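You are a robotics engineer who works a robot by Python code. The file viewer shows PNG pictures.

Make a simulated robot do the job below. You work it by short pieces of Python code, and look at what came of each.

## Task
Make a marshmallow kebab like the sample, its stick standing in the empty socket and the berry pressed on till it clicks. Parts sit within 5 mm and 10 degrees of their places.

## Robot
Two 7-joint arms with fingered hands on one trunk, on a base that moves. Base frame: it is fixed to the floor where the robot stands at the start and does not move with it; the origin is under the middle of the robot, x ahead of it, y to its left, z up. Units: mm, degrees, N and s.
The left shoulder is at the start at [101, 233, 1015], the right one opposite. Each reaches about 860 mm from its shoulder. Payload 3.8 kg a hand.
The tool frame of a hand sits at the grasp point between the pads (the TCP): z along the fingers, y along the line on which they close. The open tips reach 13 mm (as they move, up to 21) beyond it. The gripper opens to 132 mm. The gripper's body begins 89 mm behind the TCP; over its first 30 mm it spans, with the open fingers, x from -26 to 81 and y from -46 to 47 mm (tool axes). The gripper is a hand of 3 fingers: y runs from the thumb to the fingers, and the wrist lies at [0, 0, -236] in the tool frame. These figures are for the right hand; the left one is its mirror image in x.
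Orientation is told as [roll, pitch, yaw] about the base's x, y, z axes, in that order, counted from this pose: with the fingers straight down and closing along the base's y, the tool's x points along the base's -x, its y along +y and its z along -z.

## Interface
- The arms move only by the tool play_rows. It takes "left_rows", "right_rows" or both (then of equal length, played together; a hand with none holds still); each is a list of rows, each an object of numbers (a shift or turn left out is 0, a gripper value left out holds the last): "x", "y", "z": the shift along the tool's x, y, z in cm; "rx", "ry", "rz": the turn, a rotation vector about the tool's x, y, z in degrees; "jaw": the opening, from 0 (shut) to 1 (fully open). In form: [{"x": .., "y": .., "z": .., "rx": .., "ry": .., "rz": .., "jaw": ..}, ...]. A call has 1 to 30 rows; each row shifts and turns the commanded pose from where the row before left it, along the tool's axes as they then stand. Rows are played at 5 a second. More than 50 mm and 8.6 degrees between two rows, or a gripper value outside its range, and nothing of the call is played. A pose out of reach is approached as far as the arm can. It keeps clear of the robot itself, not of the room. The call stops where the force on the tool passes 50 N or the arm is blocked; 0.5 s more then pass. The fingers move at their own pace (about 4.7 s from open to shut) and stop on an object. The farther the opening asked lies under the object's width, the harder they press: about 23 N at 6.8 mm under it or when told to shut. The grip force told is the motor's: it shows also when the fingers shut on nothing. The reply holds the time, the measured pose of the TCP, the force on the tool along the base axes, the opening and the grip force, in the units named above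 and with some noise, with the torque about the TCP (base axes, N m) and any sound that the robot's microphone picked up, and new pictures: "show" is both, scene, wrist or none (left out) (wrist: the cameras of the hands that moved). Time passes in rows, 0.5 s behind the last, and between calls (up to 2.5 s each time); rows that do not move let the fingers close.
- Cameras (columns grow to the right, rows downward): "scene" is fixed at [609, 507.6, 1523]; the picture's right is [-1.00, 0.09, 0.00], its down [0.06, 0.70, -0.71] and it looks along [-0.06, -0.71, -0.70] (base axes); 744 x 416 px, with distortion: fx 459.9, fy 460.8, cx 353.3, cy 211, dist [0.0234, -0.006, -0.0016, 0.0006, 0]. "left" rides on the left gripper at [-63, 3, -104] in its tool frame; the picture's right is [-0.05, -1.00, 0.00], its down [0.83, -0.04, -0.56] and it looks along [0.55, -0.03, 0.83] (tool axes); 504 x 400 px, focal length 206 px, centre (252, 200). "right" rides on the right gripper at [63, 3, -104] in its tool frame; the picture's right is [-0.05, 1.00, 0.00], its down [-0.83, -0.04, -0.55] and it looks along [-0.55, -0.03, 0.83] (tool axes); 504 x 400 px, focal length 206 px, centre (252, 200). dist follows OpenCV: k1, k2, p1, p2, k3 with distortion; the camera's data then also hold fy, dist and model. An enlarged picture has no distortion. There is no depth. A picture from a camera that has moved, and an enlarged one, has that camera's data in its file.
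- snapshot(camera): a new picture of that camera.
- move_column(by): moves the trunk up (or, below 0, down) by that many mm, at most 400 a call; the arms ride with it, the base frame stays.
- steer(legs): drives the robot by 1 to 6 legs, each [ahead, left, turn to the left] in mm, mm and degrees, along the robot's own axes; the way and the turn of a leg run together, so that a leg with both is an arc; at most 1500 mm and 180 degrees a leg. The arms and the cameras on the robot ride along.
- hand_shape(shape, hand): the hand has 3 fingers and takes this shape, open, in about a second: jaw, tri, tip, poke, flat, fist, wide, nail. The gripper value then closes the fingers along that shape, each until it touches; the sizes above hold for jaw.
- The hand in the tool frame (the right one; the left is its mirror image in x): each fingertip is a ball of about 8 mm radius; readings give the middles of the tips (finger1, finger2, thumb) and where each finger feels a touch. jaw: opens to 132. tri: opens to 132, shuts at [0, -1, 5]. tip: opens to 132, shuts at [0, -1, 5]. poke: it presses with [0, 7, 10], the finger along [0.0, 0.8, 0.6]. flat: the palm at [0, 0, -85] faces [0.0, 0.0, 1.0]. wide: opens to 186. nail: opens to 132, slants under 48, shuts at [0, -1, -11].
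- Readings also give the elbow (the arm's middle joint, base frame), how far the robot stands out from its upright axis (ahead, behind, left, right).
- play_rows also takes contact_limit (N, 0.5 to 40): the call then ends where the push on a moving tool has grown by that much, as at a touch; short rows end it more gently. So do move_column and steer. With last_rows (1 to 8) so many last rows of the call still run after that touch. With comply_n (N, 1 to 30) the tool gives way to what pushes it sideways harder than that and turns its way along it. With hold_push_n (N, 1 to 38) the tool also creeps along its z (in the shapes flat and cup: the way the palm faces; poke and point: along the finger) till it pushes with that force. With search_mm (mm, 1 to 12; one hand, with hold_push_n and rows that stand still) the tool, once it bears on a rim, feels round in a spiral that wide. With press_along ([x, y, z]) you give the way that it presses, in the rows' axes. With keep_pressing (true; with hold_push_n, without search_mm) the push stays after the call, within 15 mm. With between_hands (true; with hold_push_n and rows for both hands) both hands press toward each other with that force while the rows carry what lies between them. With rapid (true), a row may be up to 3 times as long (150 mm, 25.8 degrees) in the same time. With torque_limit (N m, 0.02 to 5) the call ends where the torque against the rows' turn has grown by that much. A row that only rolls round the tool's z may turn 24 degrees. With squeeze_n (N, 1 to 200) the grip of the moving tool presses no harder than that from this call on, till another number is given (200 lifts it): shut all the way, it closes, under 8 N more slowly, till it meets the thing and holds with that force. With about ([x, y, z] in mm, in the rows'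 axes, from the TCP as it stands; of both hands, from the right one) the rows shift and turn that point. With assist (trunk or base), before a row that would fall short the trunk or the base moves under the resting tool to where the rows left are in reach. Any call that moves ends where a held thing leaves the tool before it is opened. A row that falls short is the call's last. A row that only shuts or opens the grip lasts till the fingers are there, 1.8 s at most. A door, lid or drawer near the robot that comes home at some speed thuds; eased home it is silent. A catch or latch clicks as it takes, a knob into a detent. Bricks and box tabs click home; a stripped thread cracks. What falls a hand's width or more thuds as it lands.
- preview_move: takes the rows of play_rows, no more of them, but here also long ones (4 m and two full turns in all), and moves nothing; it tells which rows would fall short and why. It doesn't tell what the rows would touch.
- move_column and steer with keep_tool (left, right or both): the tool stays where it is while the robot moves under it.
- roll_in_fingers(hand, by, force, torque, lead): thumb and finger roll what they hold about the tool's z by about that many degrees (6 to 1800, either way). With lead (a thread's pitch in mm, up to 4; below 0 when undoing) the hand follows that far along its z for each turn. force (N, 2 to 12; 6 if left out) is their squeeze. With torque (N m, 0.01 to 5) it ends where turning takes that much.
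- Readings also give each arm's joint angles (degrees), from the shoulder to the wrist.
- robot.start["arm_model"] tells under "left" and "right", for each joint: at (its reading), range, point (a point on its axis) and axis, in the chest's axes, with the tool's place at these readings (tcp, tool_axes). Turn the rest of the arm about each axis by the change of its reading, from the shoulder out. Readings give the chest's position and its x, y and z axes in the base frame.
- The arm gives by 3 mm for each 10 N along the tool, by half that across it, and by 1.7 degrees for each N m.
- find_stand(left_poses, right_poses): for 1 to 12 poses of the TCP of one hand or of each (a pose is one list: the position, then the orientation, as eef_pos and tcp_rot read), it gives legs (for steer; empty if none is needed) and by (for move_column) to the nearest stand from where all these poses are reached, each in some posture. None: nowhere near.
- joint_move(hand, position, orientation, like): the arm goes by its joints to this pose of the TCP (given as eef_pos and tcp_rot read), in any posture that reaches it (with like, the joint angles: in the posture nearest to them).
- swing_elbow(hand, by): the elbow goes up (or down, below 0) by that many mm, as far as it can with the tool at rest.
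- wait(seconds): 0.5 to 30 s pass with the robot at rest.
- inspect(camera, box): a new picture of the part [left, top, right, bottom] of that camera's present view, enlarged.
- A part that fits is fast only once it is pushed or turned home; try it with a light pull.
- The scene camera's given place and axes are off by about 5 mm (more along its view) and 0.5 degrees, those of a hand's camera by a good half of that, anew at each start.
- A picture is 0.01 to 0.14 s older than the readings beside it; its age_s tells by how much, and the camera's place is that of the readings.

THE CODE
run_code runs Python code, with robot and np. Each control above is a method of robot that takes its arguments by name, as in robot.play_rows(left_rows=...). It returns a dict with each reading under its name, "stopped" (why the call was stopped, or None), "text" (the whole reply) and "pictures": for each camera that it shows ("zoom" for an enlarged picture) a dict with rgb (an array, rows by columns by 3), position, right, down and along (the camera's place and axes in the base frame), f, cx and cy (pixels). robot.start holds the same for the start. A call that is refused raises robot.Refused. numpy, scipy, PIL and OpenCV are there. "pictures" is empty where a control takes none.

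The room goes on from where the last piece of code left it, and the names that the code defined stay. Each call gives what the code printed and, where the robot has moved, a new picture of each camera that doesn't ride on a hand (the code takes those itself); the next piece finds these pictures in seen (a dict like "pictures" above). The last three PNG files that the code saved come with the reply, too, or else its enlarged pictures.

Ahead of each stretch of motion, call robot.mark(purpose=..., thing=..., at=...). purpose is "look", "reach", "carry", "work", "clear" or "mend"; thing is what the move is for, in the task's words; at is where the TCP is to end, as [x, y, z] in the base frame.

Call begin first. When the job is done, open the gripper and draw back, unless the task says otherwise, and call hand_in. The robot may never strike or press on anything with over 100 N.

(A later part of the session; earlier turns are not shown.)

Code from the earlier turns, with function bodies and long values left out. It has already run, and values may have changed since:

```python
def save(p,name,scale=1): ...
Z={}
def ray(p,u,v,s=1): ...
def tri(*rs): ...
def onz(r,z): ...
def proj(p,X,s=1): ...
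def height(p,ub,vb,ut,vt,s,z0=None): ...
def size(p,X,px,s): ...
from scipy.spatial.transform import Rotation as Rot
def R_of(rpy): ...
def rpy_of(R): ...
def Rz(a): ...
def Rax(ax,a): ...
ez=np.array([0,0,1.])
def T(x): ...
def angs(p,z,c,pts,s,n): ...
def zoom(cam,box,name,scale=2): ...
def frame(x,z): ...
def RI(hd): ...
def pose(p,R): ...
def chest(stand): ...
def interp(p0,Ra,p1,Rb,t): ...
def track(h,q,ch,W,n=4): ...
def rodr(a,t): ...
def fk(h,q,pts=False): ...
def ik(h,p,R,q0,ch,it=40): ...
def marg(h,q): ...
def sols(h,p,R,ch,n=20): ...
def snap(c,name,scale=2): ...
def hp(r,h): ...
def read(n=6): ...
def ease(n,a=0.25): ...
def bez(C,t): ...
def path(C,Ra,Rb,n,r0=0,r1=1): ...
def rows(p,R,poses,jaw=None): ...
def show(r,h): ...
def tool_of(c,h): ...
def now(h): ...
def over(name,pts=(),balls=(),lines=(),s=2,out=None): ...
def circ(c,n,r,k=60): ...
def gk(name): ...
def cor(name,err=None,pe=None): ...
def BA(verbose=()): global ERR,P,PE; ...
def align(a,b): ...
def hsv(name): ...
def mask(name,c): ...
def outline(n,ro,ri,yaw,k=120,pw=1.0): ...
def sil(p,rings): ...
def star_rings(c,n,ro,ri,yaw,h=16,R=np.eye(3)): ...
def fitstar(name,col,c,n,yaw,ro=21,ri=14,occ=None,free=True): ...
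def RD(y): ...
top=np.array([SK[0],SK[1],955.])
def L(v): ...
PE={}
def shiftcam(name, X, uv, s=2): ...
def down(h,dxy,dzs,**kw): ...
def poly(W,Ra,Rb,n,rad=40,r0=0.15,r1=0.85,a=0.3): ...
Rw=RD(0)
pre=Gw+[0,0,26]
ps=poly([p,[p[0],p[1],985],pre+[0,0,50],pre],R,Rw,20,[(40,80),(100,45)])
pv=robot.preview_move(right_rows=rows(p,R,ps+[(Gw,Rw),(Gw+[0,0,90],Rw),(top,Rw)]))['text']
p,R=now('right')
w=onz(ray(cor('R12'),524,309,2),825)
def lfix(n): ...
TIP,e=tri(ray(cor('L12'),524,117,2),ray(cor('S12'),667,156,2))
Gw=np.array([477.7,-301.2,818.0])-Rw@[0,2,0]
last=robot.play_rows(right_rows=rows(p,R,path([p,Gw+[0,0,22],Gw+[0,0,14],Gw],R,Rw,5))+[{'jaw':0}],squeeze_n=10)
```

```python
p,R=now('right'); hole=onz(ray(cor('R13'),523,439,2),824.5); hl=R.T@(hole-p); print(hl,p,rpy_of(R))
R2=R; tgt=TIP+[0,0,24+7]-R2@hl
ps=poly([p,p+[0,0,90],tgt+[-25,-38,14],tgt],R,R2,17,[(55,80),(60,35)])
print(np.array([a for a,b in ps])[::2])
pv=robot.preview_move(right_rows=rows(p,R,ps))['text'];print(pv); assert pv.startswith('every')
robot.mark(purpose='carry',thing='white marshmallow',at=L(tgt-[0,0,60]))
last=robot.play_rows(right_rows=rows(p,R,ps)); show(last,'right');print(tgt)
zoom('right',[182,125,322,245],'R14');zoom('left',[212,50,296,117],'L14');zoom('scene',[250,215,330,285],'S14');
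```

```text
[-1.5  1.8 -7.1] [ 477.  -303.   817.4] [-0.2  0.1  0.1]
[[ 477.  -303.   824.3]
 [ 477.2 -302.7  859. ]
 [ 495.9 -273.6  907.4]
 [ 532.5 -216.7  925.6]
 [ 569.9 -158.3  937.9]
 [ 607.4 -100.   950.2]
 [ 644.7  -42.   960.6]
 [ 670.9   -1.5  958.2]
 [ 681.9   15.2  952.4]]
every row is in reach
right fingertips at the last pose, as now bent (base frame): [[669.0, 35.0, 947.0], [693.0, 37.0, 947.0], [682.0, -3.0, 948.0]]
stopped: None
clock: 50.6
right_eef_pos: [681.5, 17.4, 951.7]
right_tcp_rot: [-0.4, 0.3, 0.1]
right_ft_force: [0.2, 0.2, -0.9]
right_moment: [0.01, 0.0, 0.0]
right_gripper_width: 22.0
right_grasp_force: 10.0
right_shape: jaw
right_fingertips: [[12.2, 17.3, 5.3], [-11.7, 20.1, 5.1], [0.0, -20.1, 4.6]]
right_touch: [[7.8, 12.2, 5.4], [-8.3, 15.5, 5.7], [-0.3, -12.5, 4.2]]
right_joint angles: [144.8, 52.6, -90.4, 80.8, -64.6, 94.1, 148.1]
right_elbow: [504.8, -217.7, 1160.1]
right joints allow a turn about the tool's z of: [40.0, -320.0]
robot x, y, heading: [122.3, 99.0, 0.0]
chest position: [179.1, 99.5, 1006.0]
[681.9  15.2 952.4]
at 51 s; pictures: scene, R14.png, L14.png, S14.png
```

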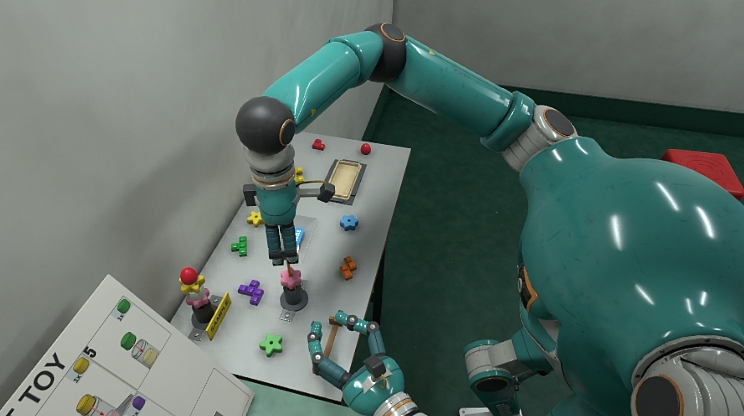

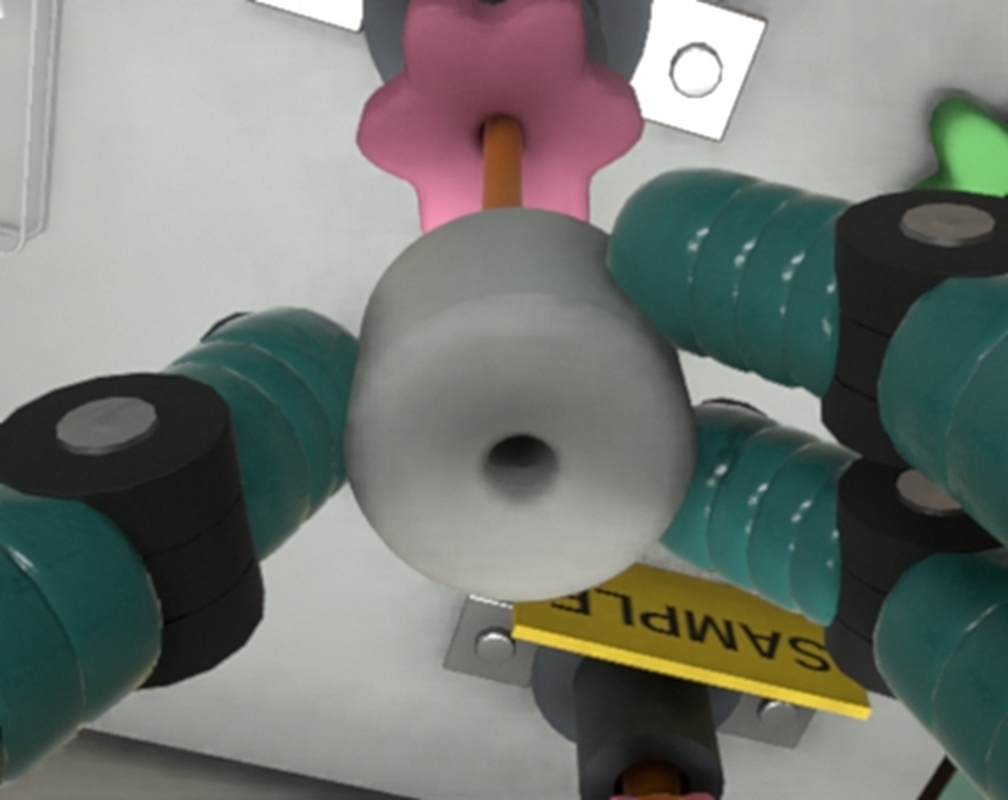

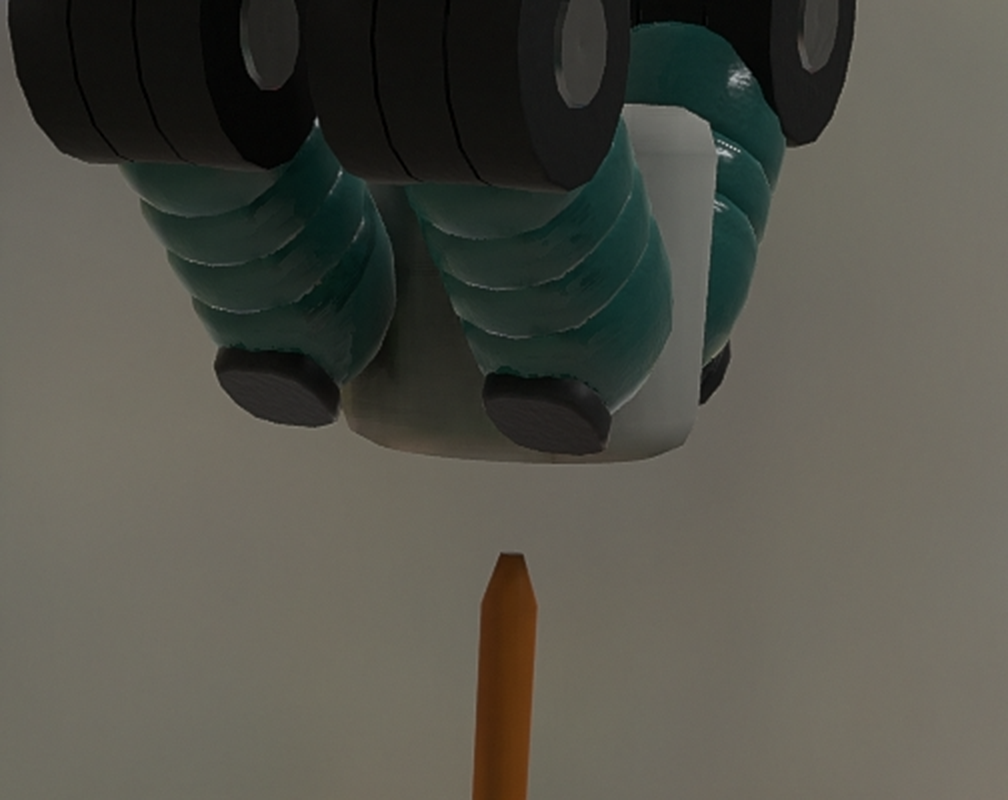

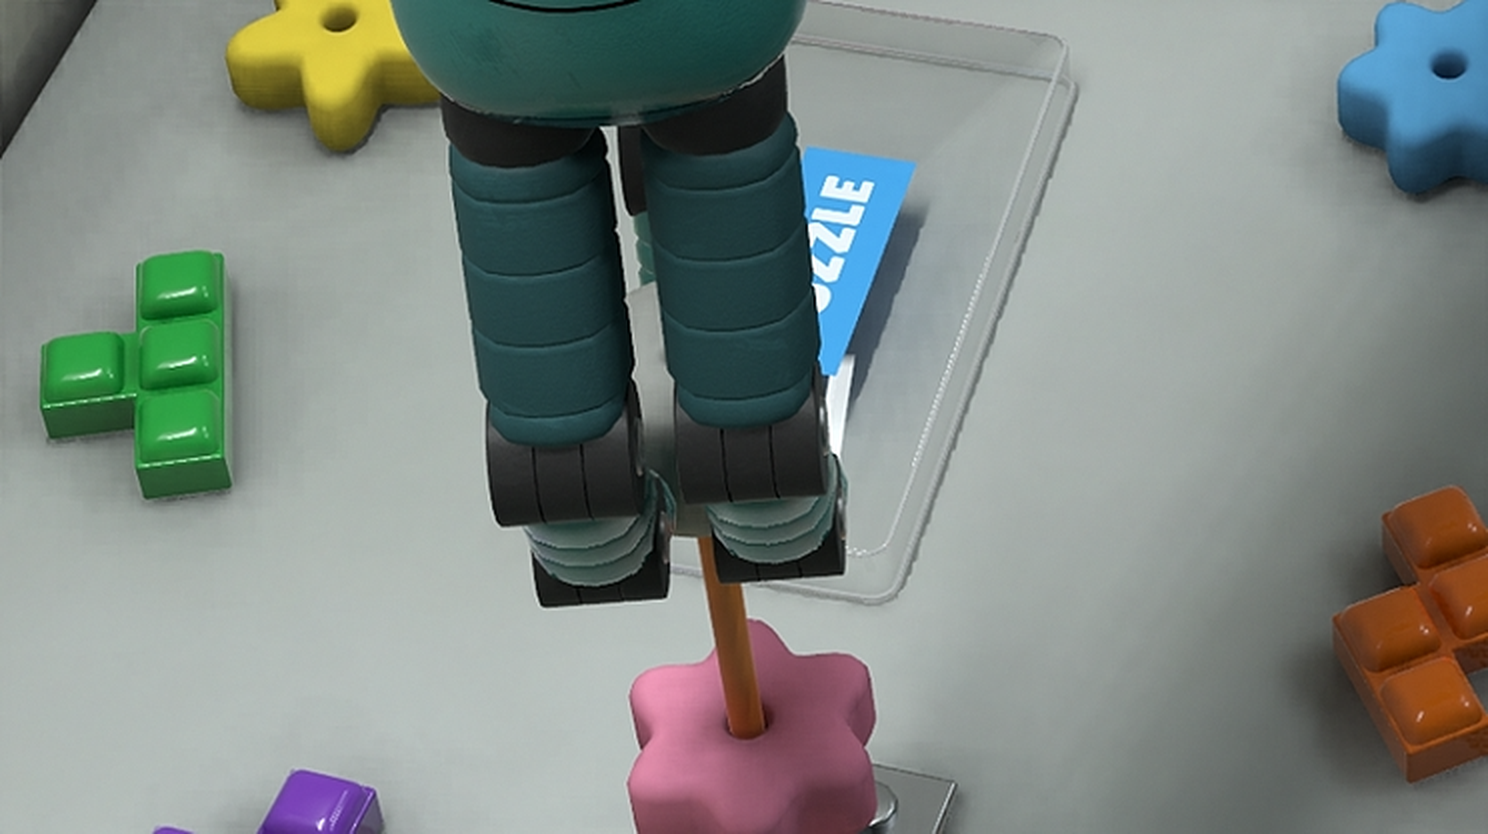

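```python
lfix('L14'); shiftcam('R14',P['bolt2'],(696,70))
print('tip in L14',proj(cor('L14'),TIP,2),'shaft in R14',proj(cor('R14'),TIP*0.45+P['ct7']*0.55,2))
ht,e=tri(ray(cor('R14'),521,470,2),ray(cor('L14'),541,101,2));print(ht-TIP,e)
hb,e=tri((ht,ez),ray(cor('L14'),519,452,2));print(hb-TIP,e)
for n in['L14','R14']: over(n,[ht,ht-[0,0,24],TIP],[],[circ(ht-[0,0,3],ez,14.7),circ(ht-[0,0,21],ez,14.7),np.array([TIP+[0,0,31],P['ct7']])])
```

```text
left pose differs ('left', np.float64(570.5), np.float64(223.3), np.float64(949.4))
pin R14 [0.2 0.2]
tip in L14 [513.4 549.9] shaft in R14 [506.1 180.7]
[-1.2  1.5 32.2] [0.2, 0.2]
[-1.1  1.5  7.6] [0.1, 0.1]
at 51 s; pictures: L14_o.png, R14_o.png
```

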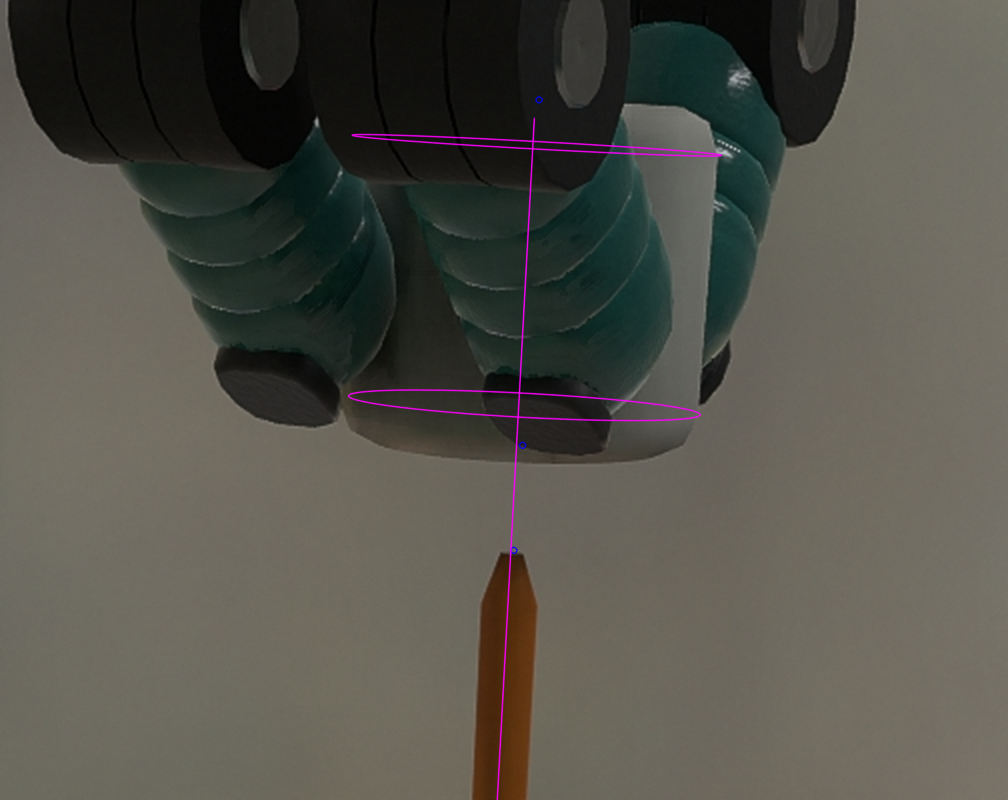

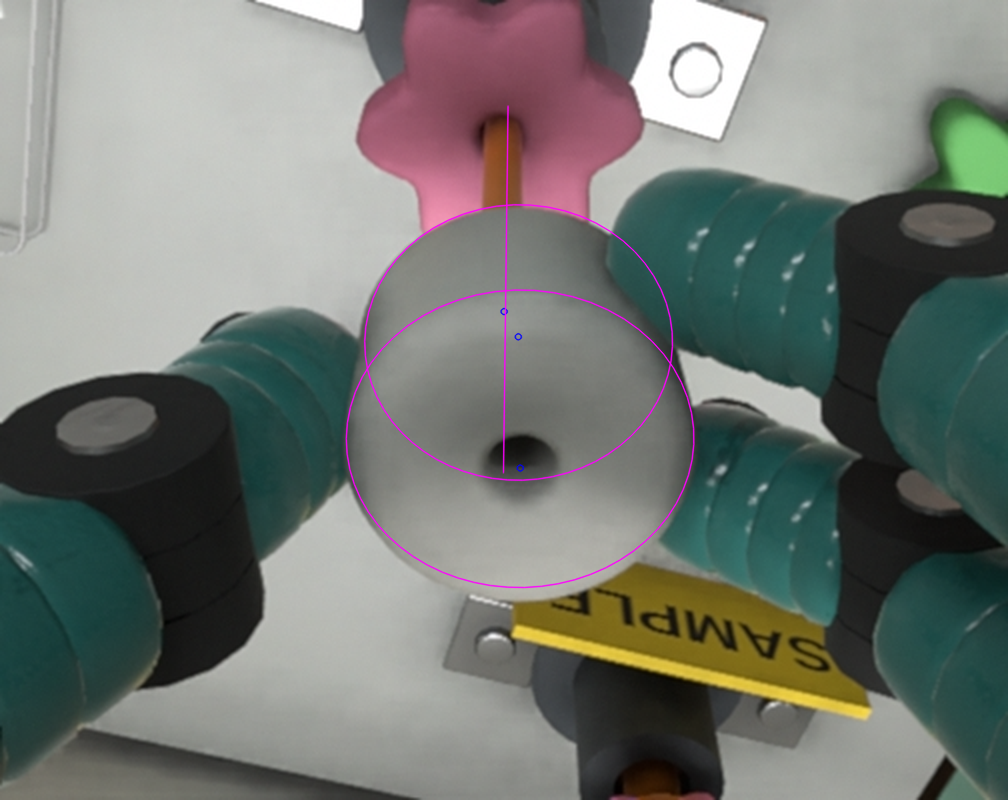

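```python
last=down('right',(1.1,-1.5),[2.5,6,9,12,16,21,26,31,36,41,46,51,55,58,60,61.3,62.3],contact_limit=4); show(last,'right')
zoom('left',[202,80,302,190],'L15');
```

```text
stopped: None
clock: 54.3
right_eef_pos: [680.5, 15.4, 891.0]
right_tcp_rot: [-0.3, 0.3, 0.3]
right_ft_force: [0.6, -0.1, 1.3]
right_moment: [0.03, -0.01, 0.03]
right_gripper_width: 22.0
right_grasp_force: 10.4
right_shape: jaw
right_fingertips: [[12.2, 17.3, 5.3], [-11.7, 20.1, 5.1], [0.0, -20.1, 4.6]]
right_touch: [[7.7, 13.3, 4.6], [-8.1, 15.7, 5.3], [-0.2, -13.1, 4.1]]
right_joint angles: [139.5, 53.6, -91.9, 86.5, -68.4, 87.5, 150.5]
right_elbow: [513.2, -233.0, 1128.4]
right joints allow a turn about the tool's z of: [20.0, -320.0]
robot x, y, heading: [122.3, 99.0, 0.0]
chest position: [179.0, 99.5, 1006.0]
at 54 s; pictures: scene, L15.png
```

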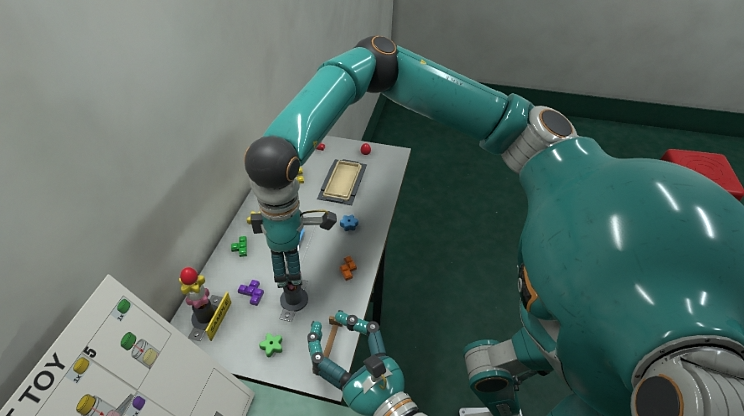

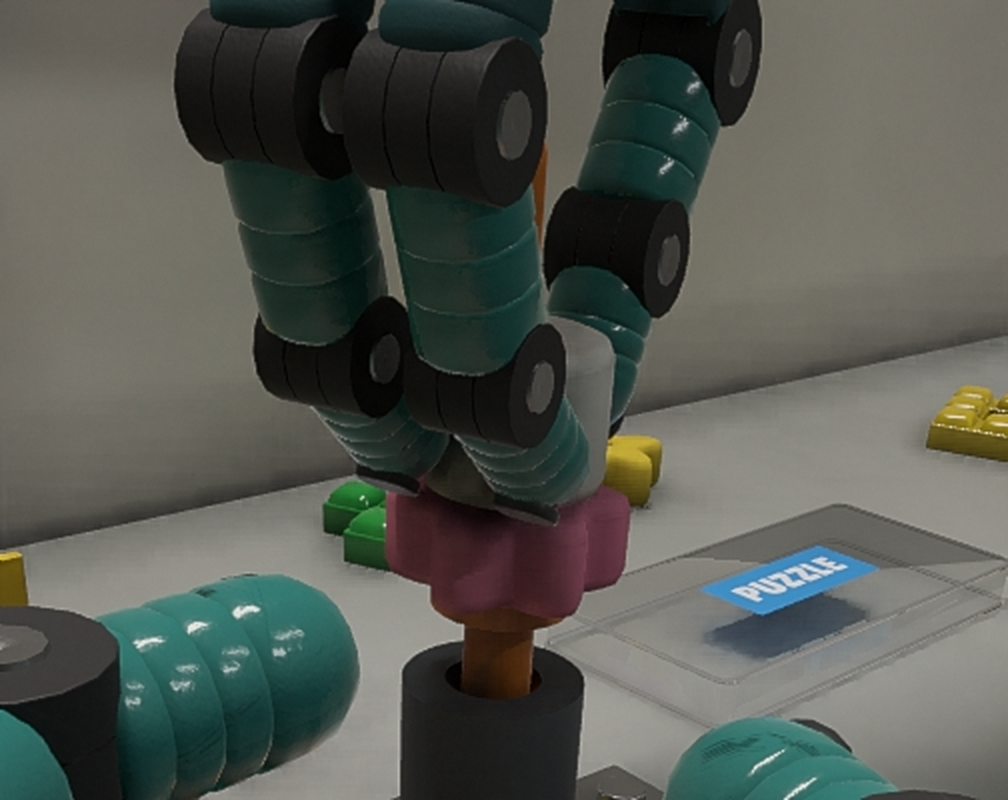

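```python
zoom('scene',[225,135,345,300],'S15')
a=onz(ray(cor('R7a'),0,745,2),800.5);b=onz(ray(cor('R7a'),840,798,2),800.5);d=(b-a)/np.linalg.norm(b-a);nw=np.cross(d,ez)
print(nw,np.degrees(np.arctan2(nw[1],nw[0])),(a-P['yellow'])@nw,(onz(ray(cor('rh'),348,830,2),0)-P['yellow'])@nw)
p,R=now('right')
over('S15',[p+R@[x,0,z] for x in(-50,-40,-30,0) for z in(-110,-150,-236)])
```

```text
[ 0.9 -0.3  0. ] -19.74575521681317 54.3729360210398 58.33617013815278
at 54 s; pictures: S15.png, S15_o.png
```

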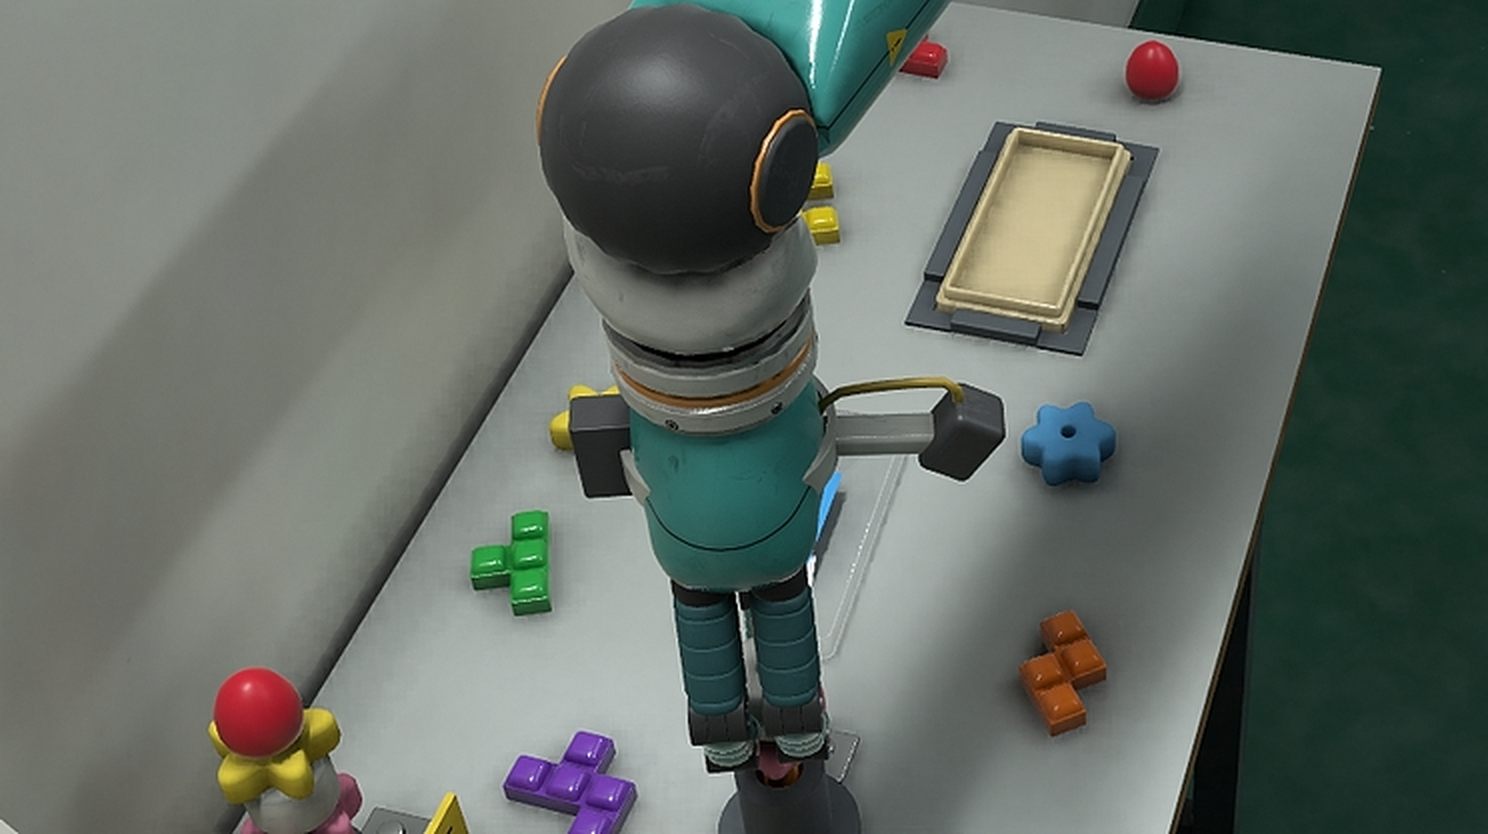

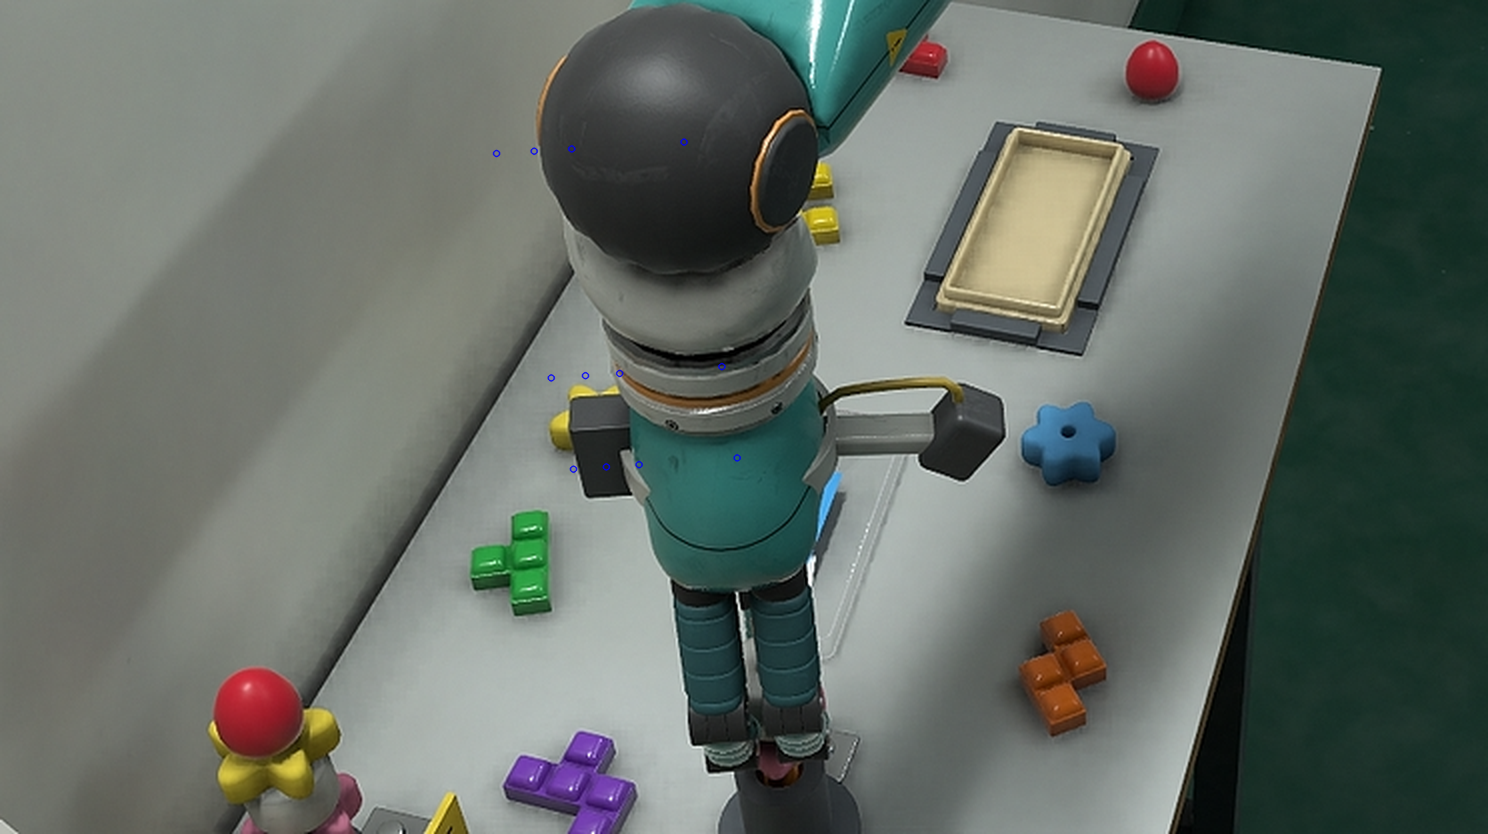

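```python
x,_=fitstar('R7a','yellow',P['yellow']-[0,0,8],5,16,ri=12); yye=x[0]-18
Ry_=RD(yye)@Rax([0,1,0],-6); Gy=np.array([*P['yellow'][:2],811.3])-Ry_@[0,2.3,4.7]; pre=Gy+[-3,0,22]
p,R=now('right')
ps=poly([p,[p[0],p[1],985],pre+[-6,4,70],pre],R,Ry_,16,[(42,65),(80,55)],0.1,0.6)
print(np.array([np.r_[a,(a+b@[-48,-12,-95]-P['yellow'])@nw] for a,b in ps]))
pv=robot.preview_move(right_rows=rows(p,R,ps+[(Gy,Ry_),(Gy+[0,0,90],Ry_),(top,Rz(39)@Ry_)]))['text'];print(pv); assert pv.startswith('every')
robot.mark(purpose='clear',thing='white marshmallow',at=L(p))
last=robot.play_rows(right_rows=[{'jaw':0.3}])
robot.mark(purpose='reach',thing='yellow marshmallow',at=L(Gy))
last=robot.play_rows(right_rows=rows(p,R,ps)); show(last,'right');print(pre)
zoom('right',[182,120,322,240],'R16');zoom('left',[202,80,302,190],'L16');zoom('scene',[255,245,330,305],'S16');
```

```text
R7a yellow [16.   0.2  1.  -0.8 -0.6] 0.021
[[ 680.9   13.8  896.6  -98.9]
 [ 680.9   13.8  908.6  -98.9]
 [ 680.9   13.8  926.7  -98.9]
 [ 681.1   13.2  950.8  -99.8]
 [ 687.6   -4.6  970.1  -89.2]
 [ 697.4  -31.6  967.3  -72.3]
 [ 706.9  -57.6  958.   -56.2]
 [ 716.3  -83.3  948.2  -40.3]
 [ 725.6 -109.1  938.5  -24.3]
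 [ 735.  -134.6  928.    -7.3]
 [ 744.  -158.4  913.8    9.2]
 [ 752.  -178.2  894.2   23.4]
 [ 757.  -189.   873.3   31.8]
 [ 759.4 -192.5  855.8   35.2]
 [ 760.4 -193.3  843.9   36.5]
 [ 760.9 -193.6  838.    37.1]]
every row is in reach
right fingertips at the last pose, as now bent (base frame): [[665.0, 26.0, 948.0], [683.0, 42.0, 950.0], [697.0, 3.0, 950.0]]
stopped: None
clock: 59.1
right_eef_pos: [762.8, -192.6, 837.2]
right_tcp_rot: [0.1, -5.5, -1.9]
right_ft_force: [0.5, -0.2, -1.3]
right_moment: [0.03, 0.0, 0.0]
right_gripper_width: 38.3
right_grasp_force: 0.0
right_shape: jaw
right_fingertips: [[11.9, 28.4, 6.6], [-13.0, 27.2, 4.5], [0.0, -28.8, 3.8]]
right_joint angles: [129.7, 71.4, -95.8, 78.1, -76.1, 79.6, 124.8]
right_elbow: [473.8, -329.4, 1092.3]
right joints allow a turn about the tool's z of: [50.0, -290.0]
robot x, y, heading: [122.3, 99.0, 0.0]
chest position: [179.1, 99.5, 1006.2]
[ 760.9 -193.6  838. ]
at 59 s; pictures: scene, R16.png, L16.png, S16.png
```

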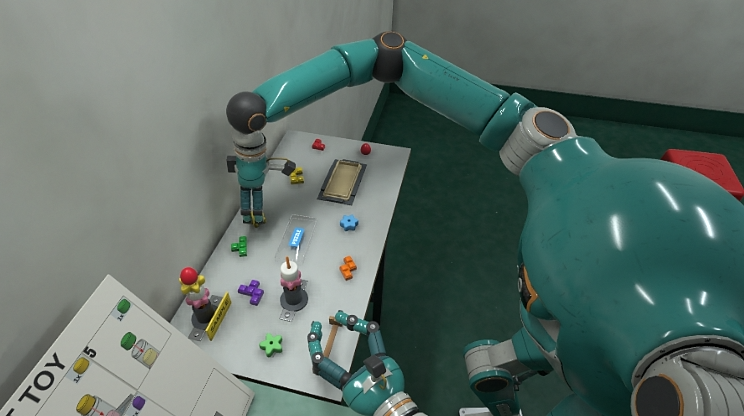

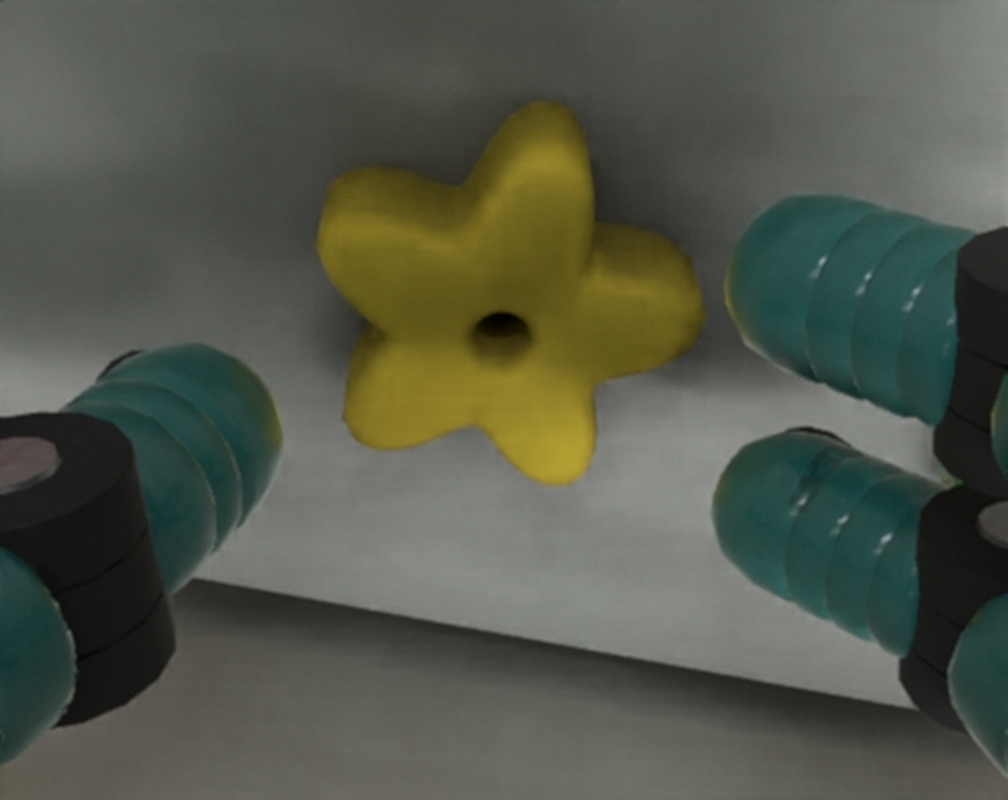

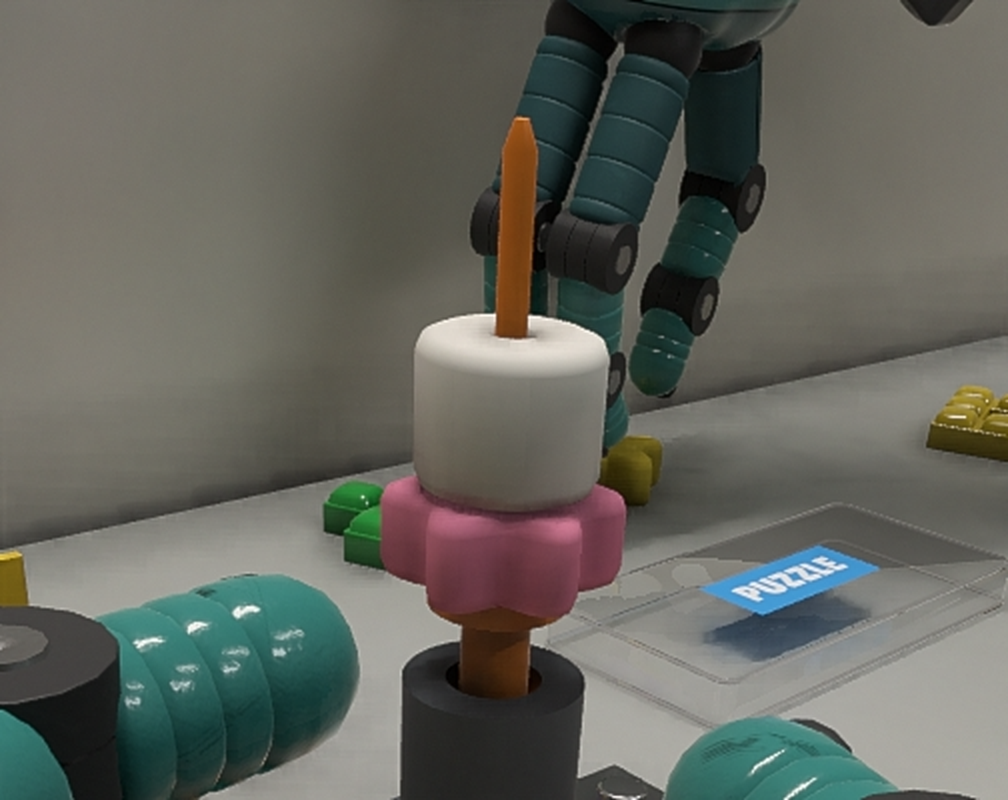

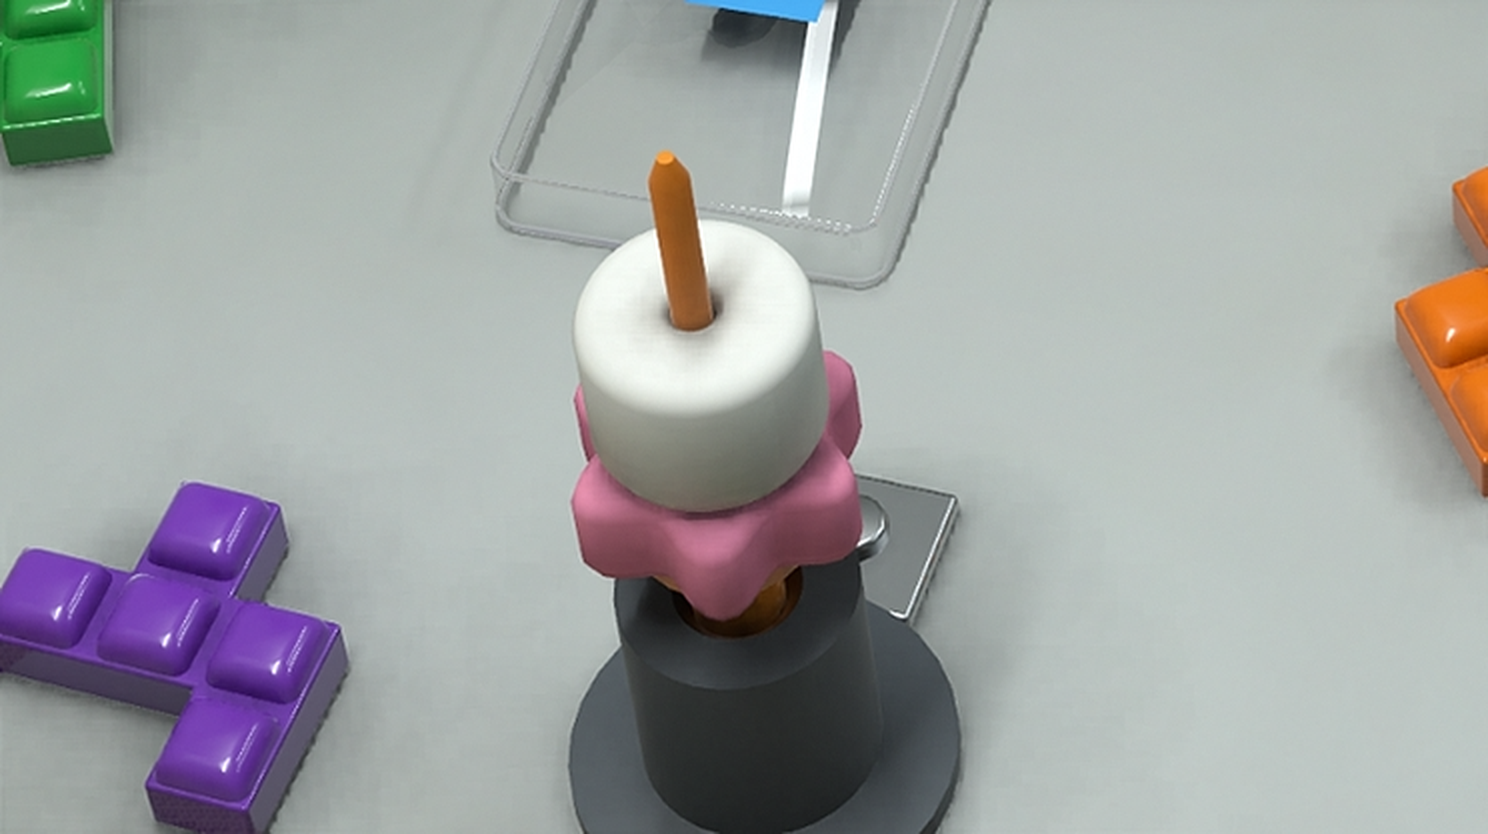

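```python
lfix('L16'); TIP,e=tri(ray(cor('L16'),522,118,2),ray(cor('S16'),666,158,2));print(TIP,e)
p,R=now('right'); w=onz(ray(cor('R16'),501,340,2),817); print(p,w)
assert np.linalg.norm((w-P['yellow'])[:2])<3
Gy=np.array([w[0],w[1],811.6])-Ry_@[0,2.3,4.7]
last=robot.play_rows(right_rows=rows(p,R,path([p,Gy+[0,0,12],Gy],R,Ry_,5))+[{'jaw':0}],squeeze_n=10); show(last,'right');print(Gy)
zoom('right',[182,130,322,250],'R17');
```

```text
left pose differs ('left', np.float64(570.6), np.float64(223.3), np.float64(949.3))
[683.6  17.3 928.5] [0.1, 0.1]
[ 761.8 -191.9  837.2] [ 763.  -191.7  817. ]
stopped: None
clock: 62.2
right_eef_pos: [762.1, -194.1, 817.0]
right_tcp_rot: [-0.4, -6.0, -1.9]
right_ft_force: [-0.5, 0.3, 1.7]
right_moment: [0.02, 0.03, -0.01]
right_gripper_width: 20.7
right_grasp_force: 6.7
right_shape: jaw
right_fingertips: [[12.2, 16.6, 6.1], [-12.2, 17.8, 4.3], [0.5, -20.1, 4.1]]
right_touch: [[10.6, 13.2, 7.3], [-7.3, 14.6, 3.5], [0.8, -14.1, 3.6]]
right_joint angles: [127.7, 71.4, -96.3, 79.1, -77.6, 77.2, 125.5]
right_elbow: [473.5, -326.6, 1085.6]
right joints allow a turn about the tool's z of: [50.0, -290.0]
robot x, y, heading: [122.3, 99.0, 0.0]
chest position: [179.0, 99.6, 1006.2]
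[ 762.5 -194.   816.3]
at 62 s; pictures: scene, R17.png
```

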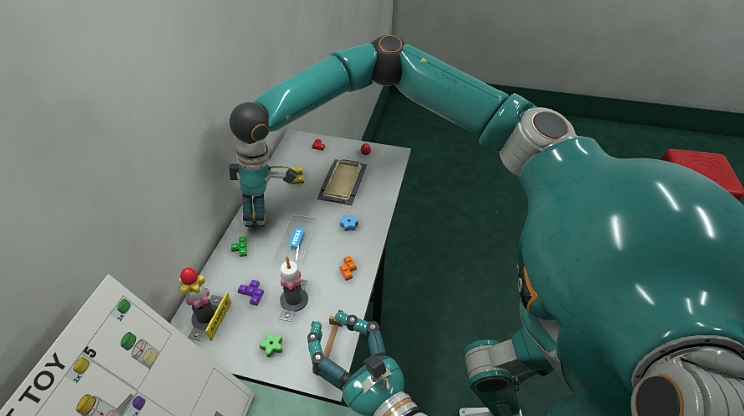

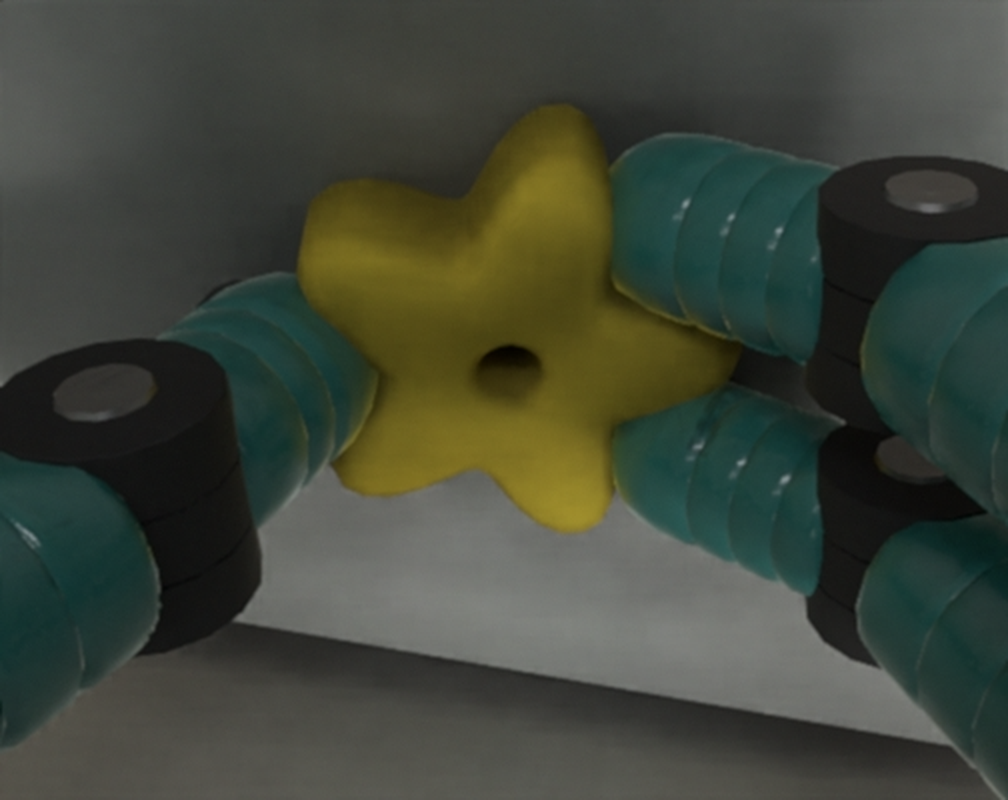

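```python
p,R=now('right'); hole=onz(ray(cor('R17'),509,375,2),817); hl=R.T@(hole-p); print(hl)
x,_=fitstar('R17','yellow',hole-[0,0,8],5,16,ro=20.3,ri=11.2,free=False)
R2=Rz(55-x[0])@R; tgt=TIP+[0,0,16.5+7]-R2@hl
ps=poly([p,p+[-8,3,100],tgt+[12,-42,16],tgt],R,R2,15,[(65,70),(60,38)],0.3,0.95)
print(np.array([np.r_[a,max((a+b@v-P['yellow'])@nw for v in([-48,-12,-95],[-12,-62,-35]))] for a,b in ps]))
pv=robot.preview_move(right_rows=rows(p,R,ps))['text'];print(pv); assert pv.startswith('every')
robot.mark(purpose='carry',thing='yellow marshmallow',at=L(tgt-[0,0,36]))
last=robot.play_rows(right_rows=rows(p,R,ps)); show(last,'right');print(tgt)
zoom('right',[182,110,322,240],'R18');zoom('left',[212,50,296,117],'L18');zoom('scene',[250,215,330,285],'S18');
```

```text
[0.4 0.8 0.4]
R17 yellow [16.4  0.1  0.7 -0.6  0.4] 0.112
[[ 762.2 -194.5  823.2   38.3]
 [ 761.2 -194.2  835.1   37.3]
 [ 759.8 -193.6  853.    35.7]
 [ 757.1 -190.4  876.6   32.1]
 [ 751.9 -179.8  901.2   23.6]
 [ 744.6 -161.8  920.3   10.6]
 [ 736.3 -139.1  933.    -5.4]
 [ 727.6 -114.4  941.1  -20.8]
 [ 718.9  -89.6  948.7  -33.2]
 [ 710.2  -64.6  955.9  -46. ]
 [ 701.6  -39.   960.3  -59.3]
 [ 694.2  -16.1  960.8  -71.3]
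 [ 689.     0.8  958.   -80.2]
 [ 685.8   11.7  954.4  -86.6]
 [ 684.3   16.9  952.4  -89.8]]
every row is in reach
right fingertips at the last pose, as now bent (base frame): [[665.0, 23.0, 943.0], [683.0, 38.0, 947.0], [696.0, 1.0, 947.0]]
stopped: None
clock: 65.7
right_eef_pos: [684.5, 17.6, 951.9]
right_tcp_rot: [-0.5, -6.0, 36.4]
right_ft_force: [0.0, 0.8, 0.5]
right_moment: [0.01, 0.01, 0.03]
right_gripper_width: 20.6
right_grasp_force: 6.9
right_shape: jaw
right_fingertips: [[12.2, 16.6, 6.1], [-12.2, 17.8, 4.3], [0.5, -20.1, 4.1]]
right_touch: [[8.5, 13.7, 6.3], [-5.6, 15.3, 3.7], [1.8, -13.9, 3.4]]
right_joint angles: [142.1, 57.0, -85.8, 87.9, -69.5, 89.8, 115.3]
right_elbow: [498.6, -244.1, 1147.2]
right joints allow a turn about the tool's z of: [60.0, -290.0]
robot x, y, heading: [122.3, 99.0, 0.0]
chest position: [179.1, 99.9, 1005.9]
[684.3  16.9 952.4]
at 66 s; pictures: scene, R18.png, L18.png, S18.png
```

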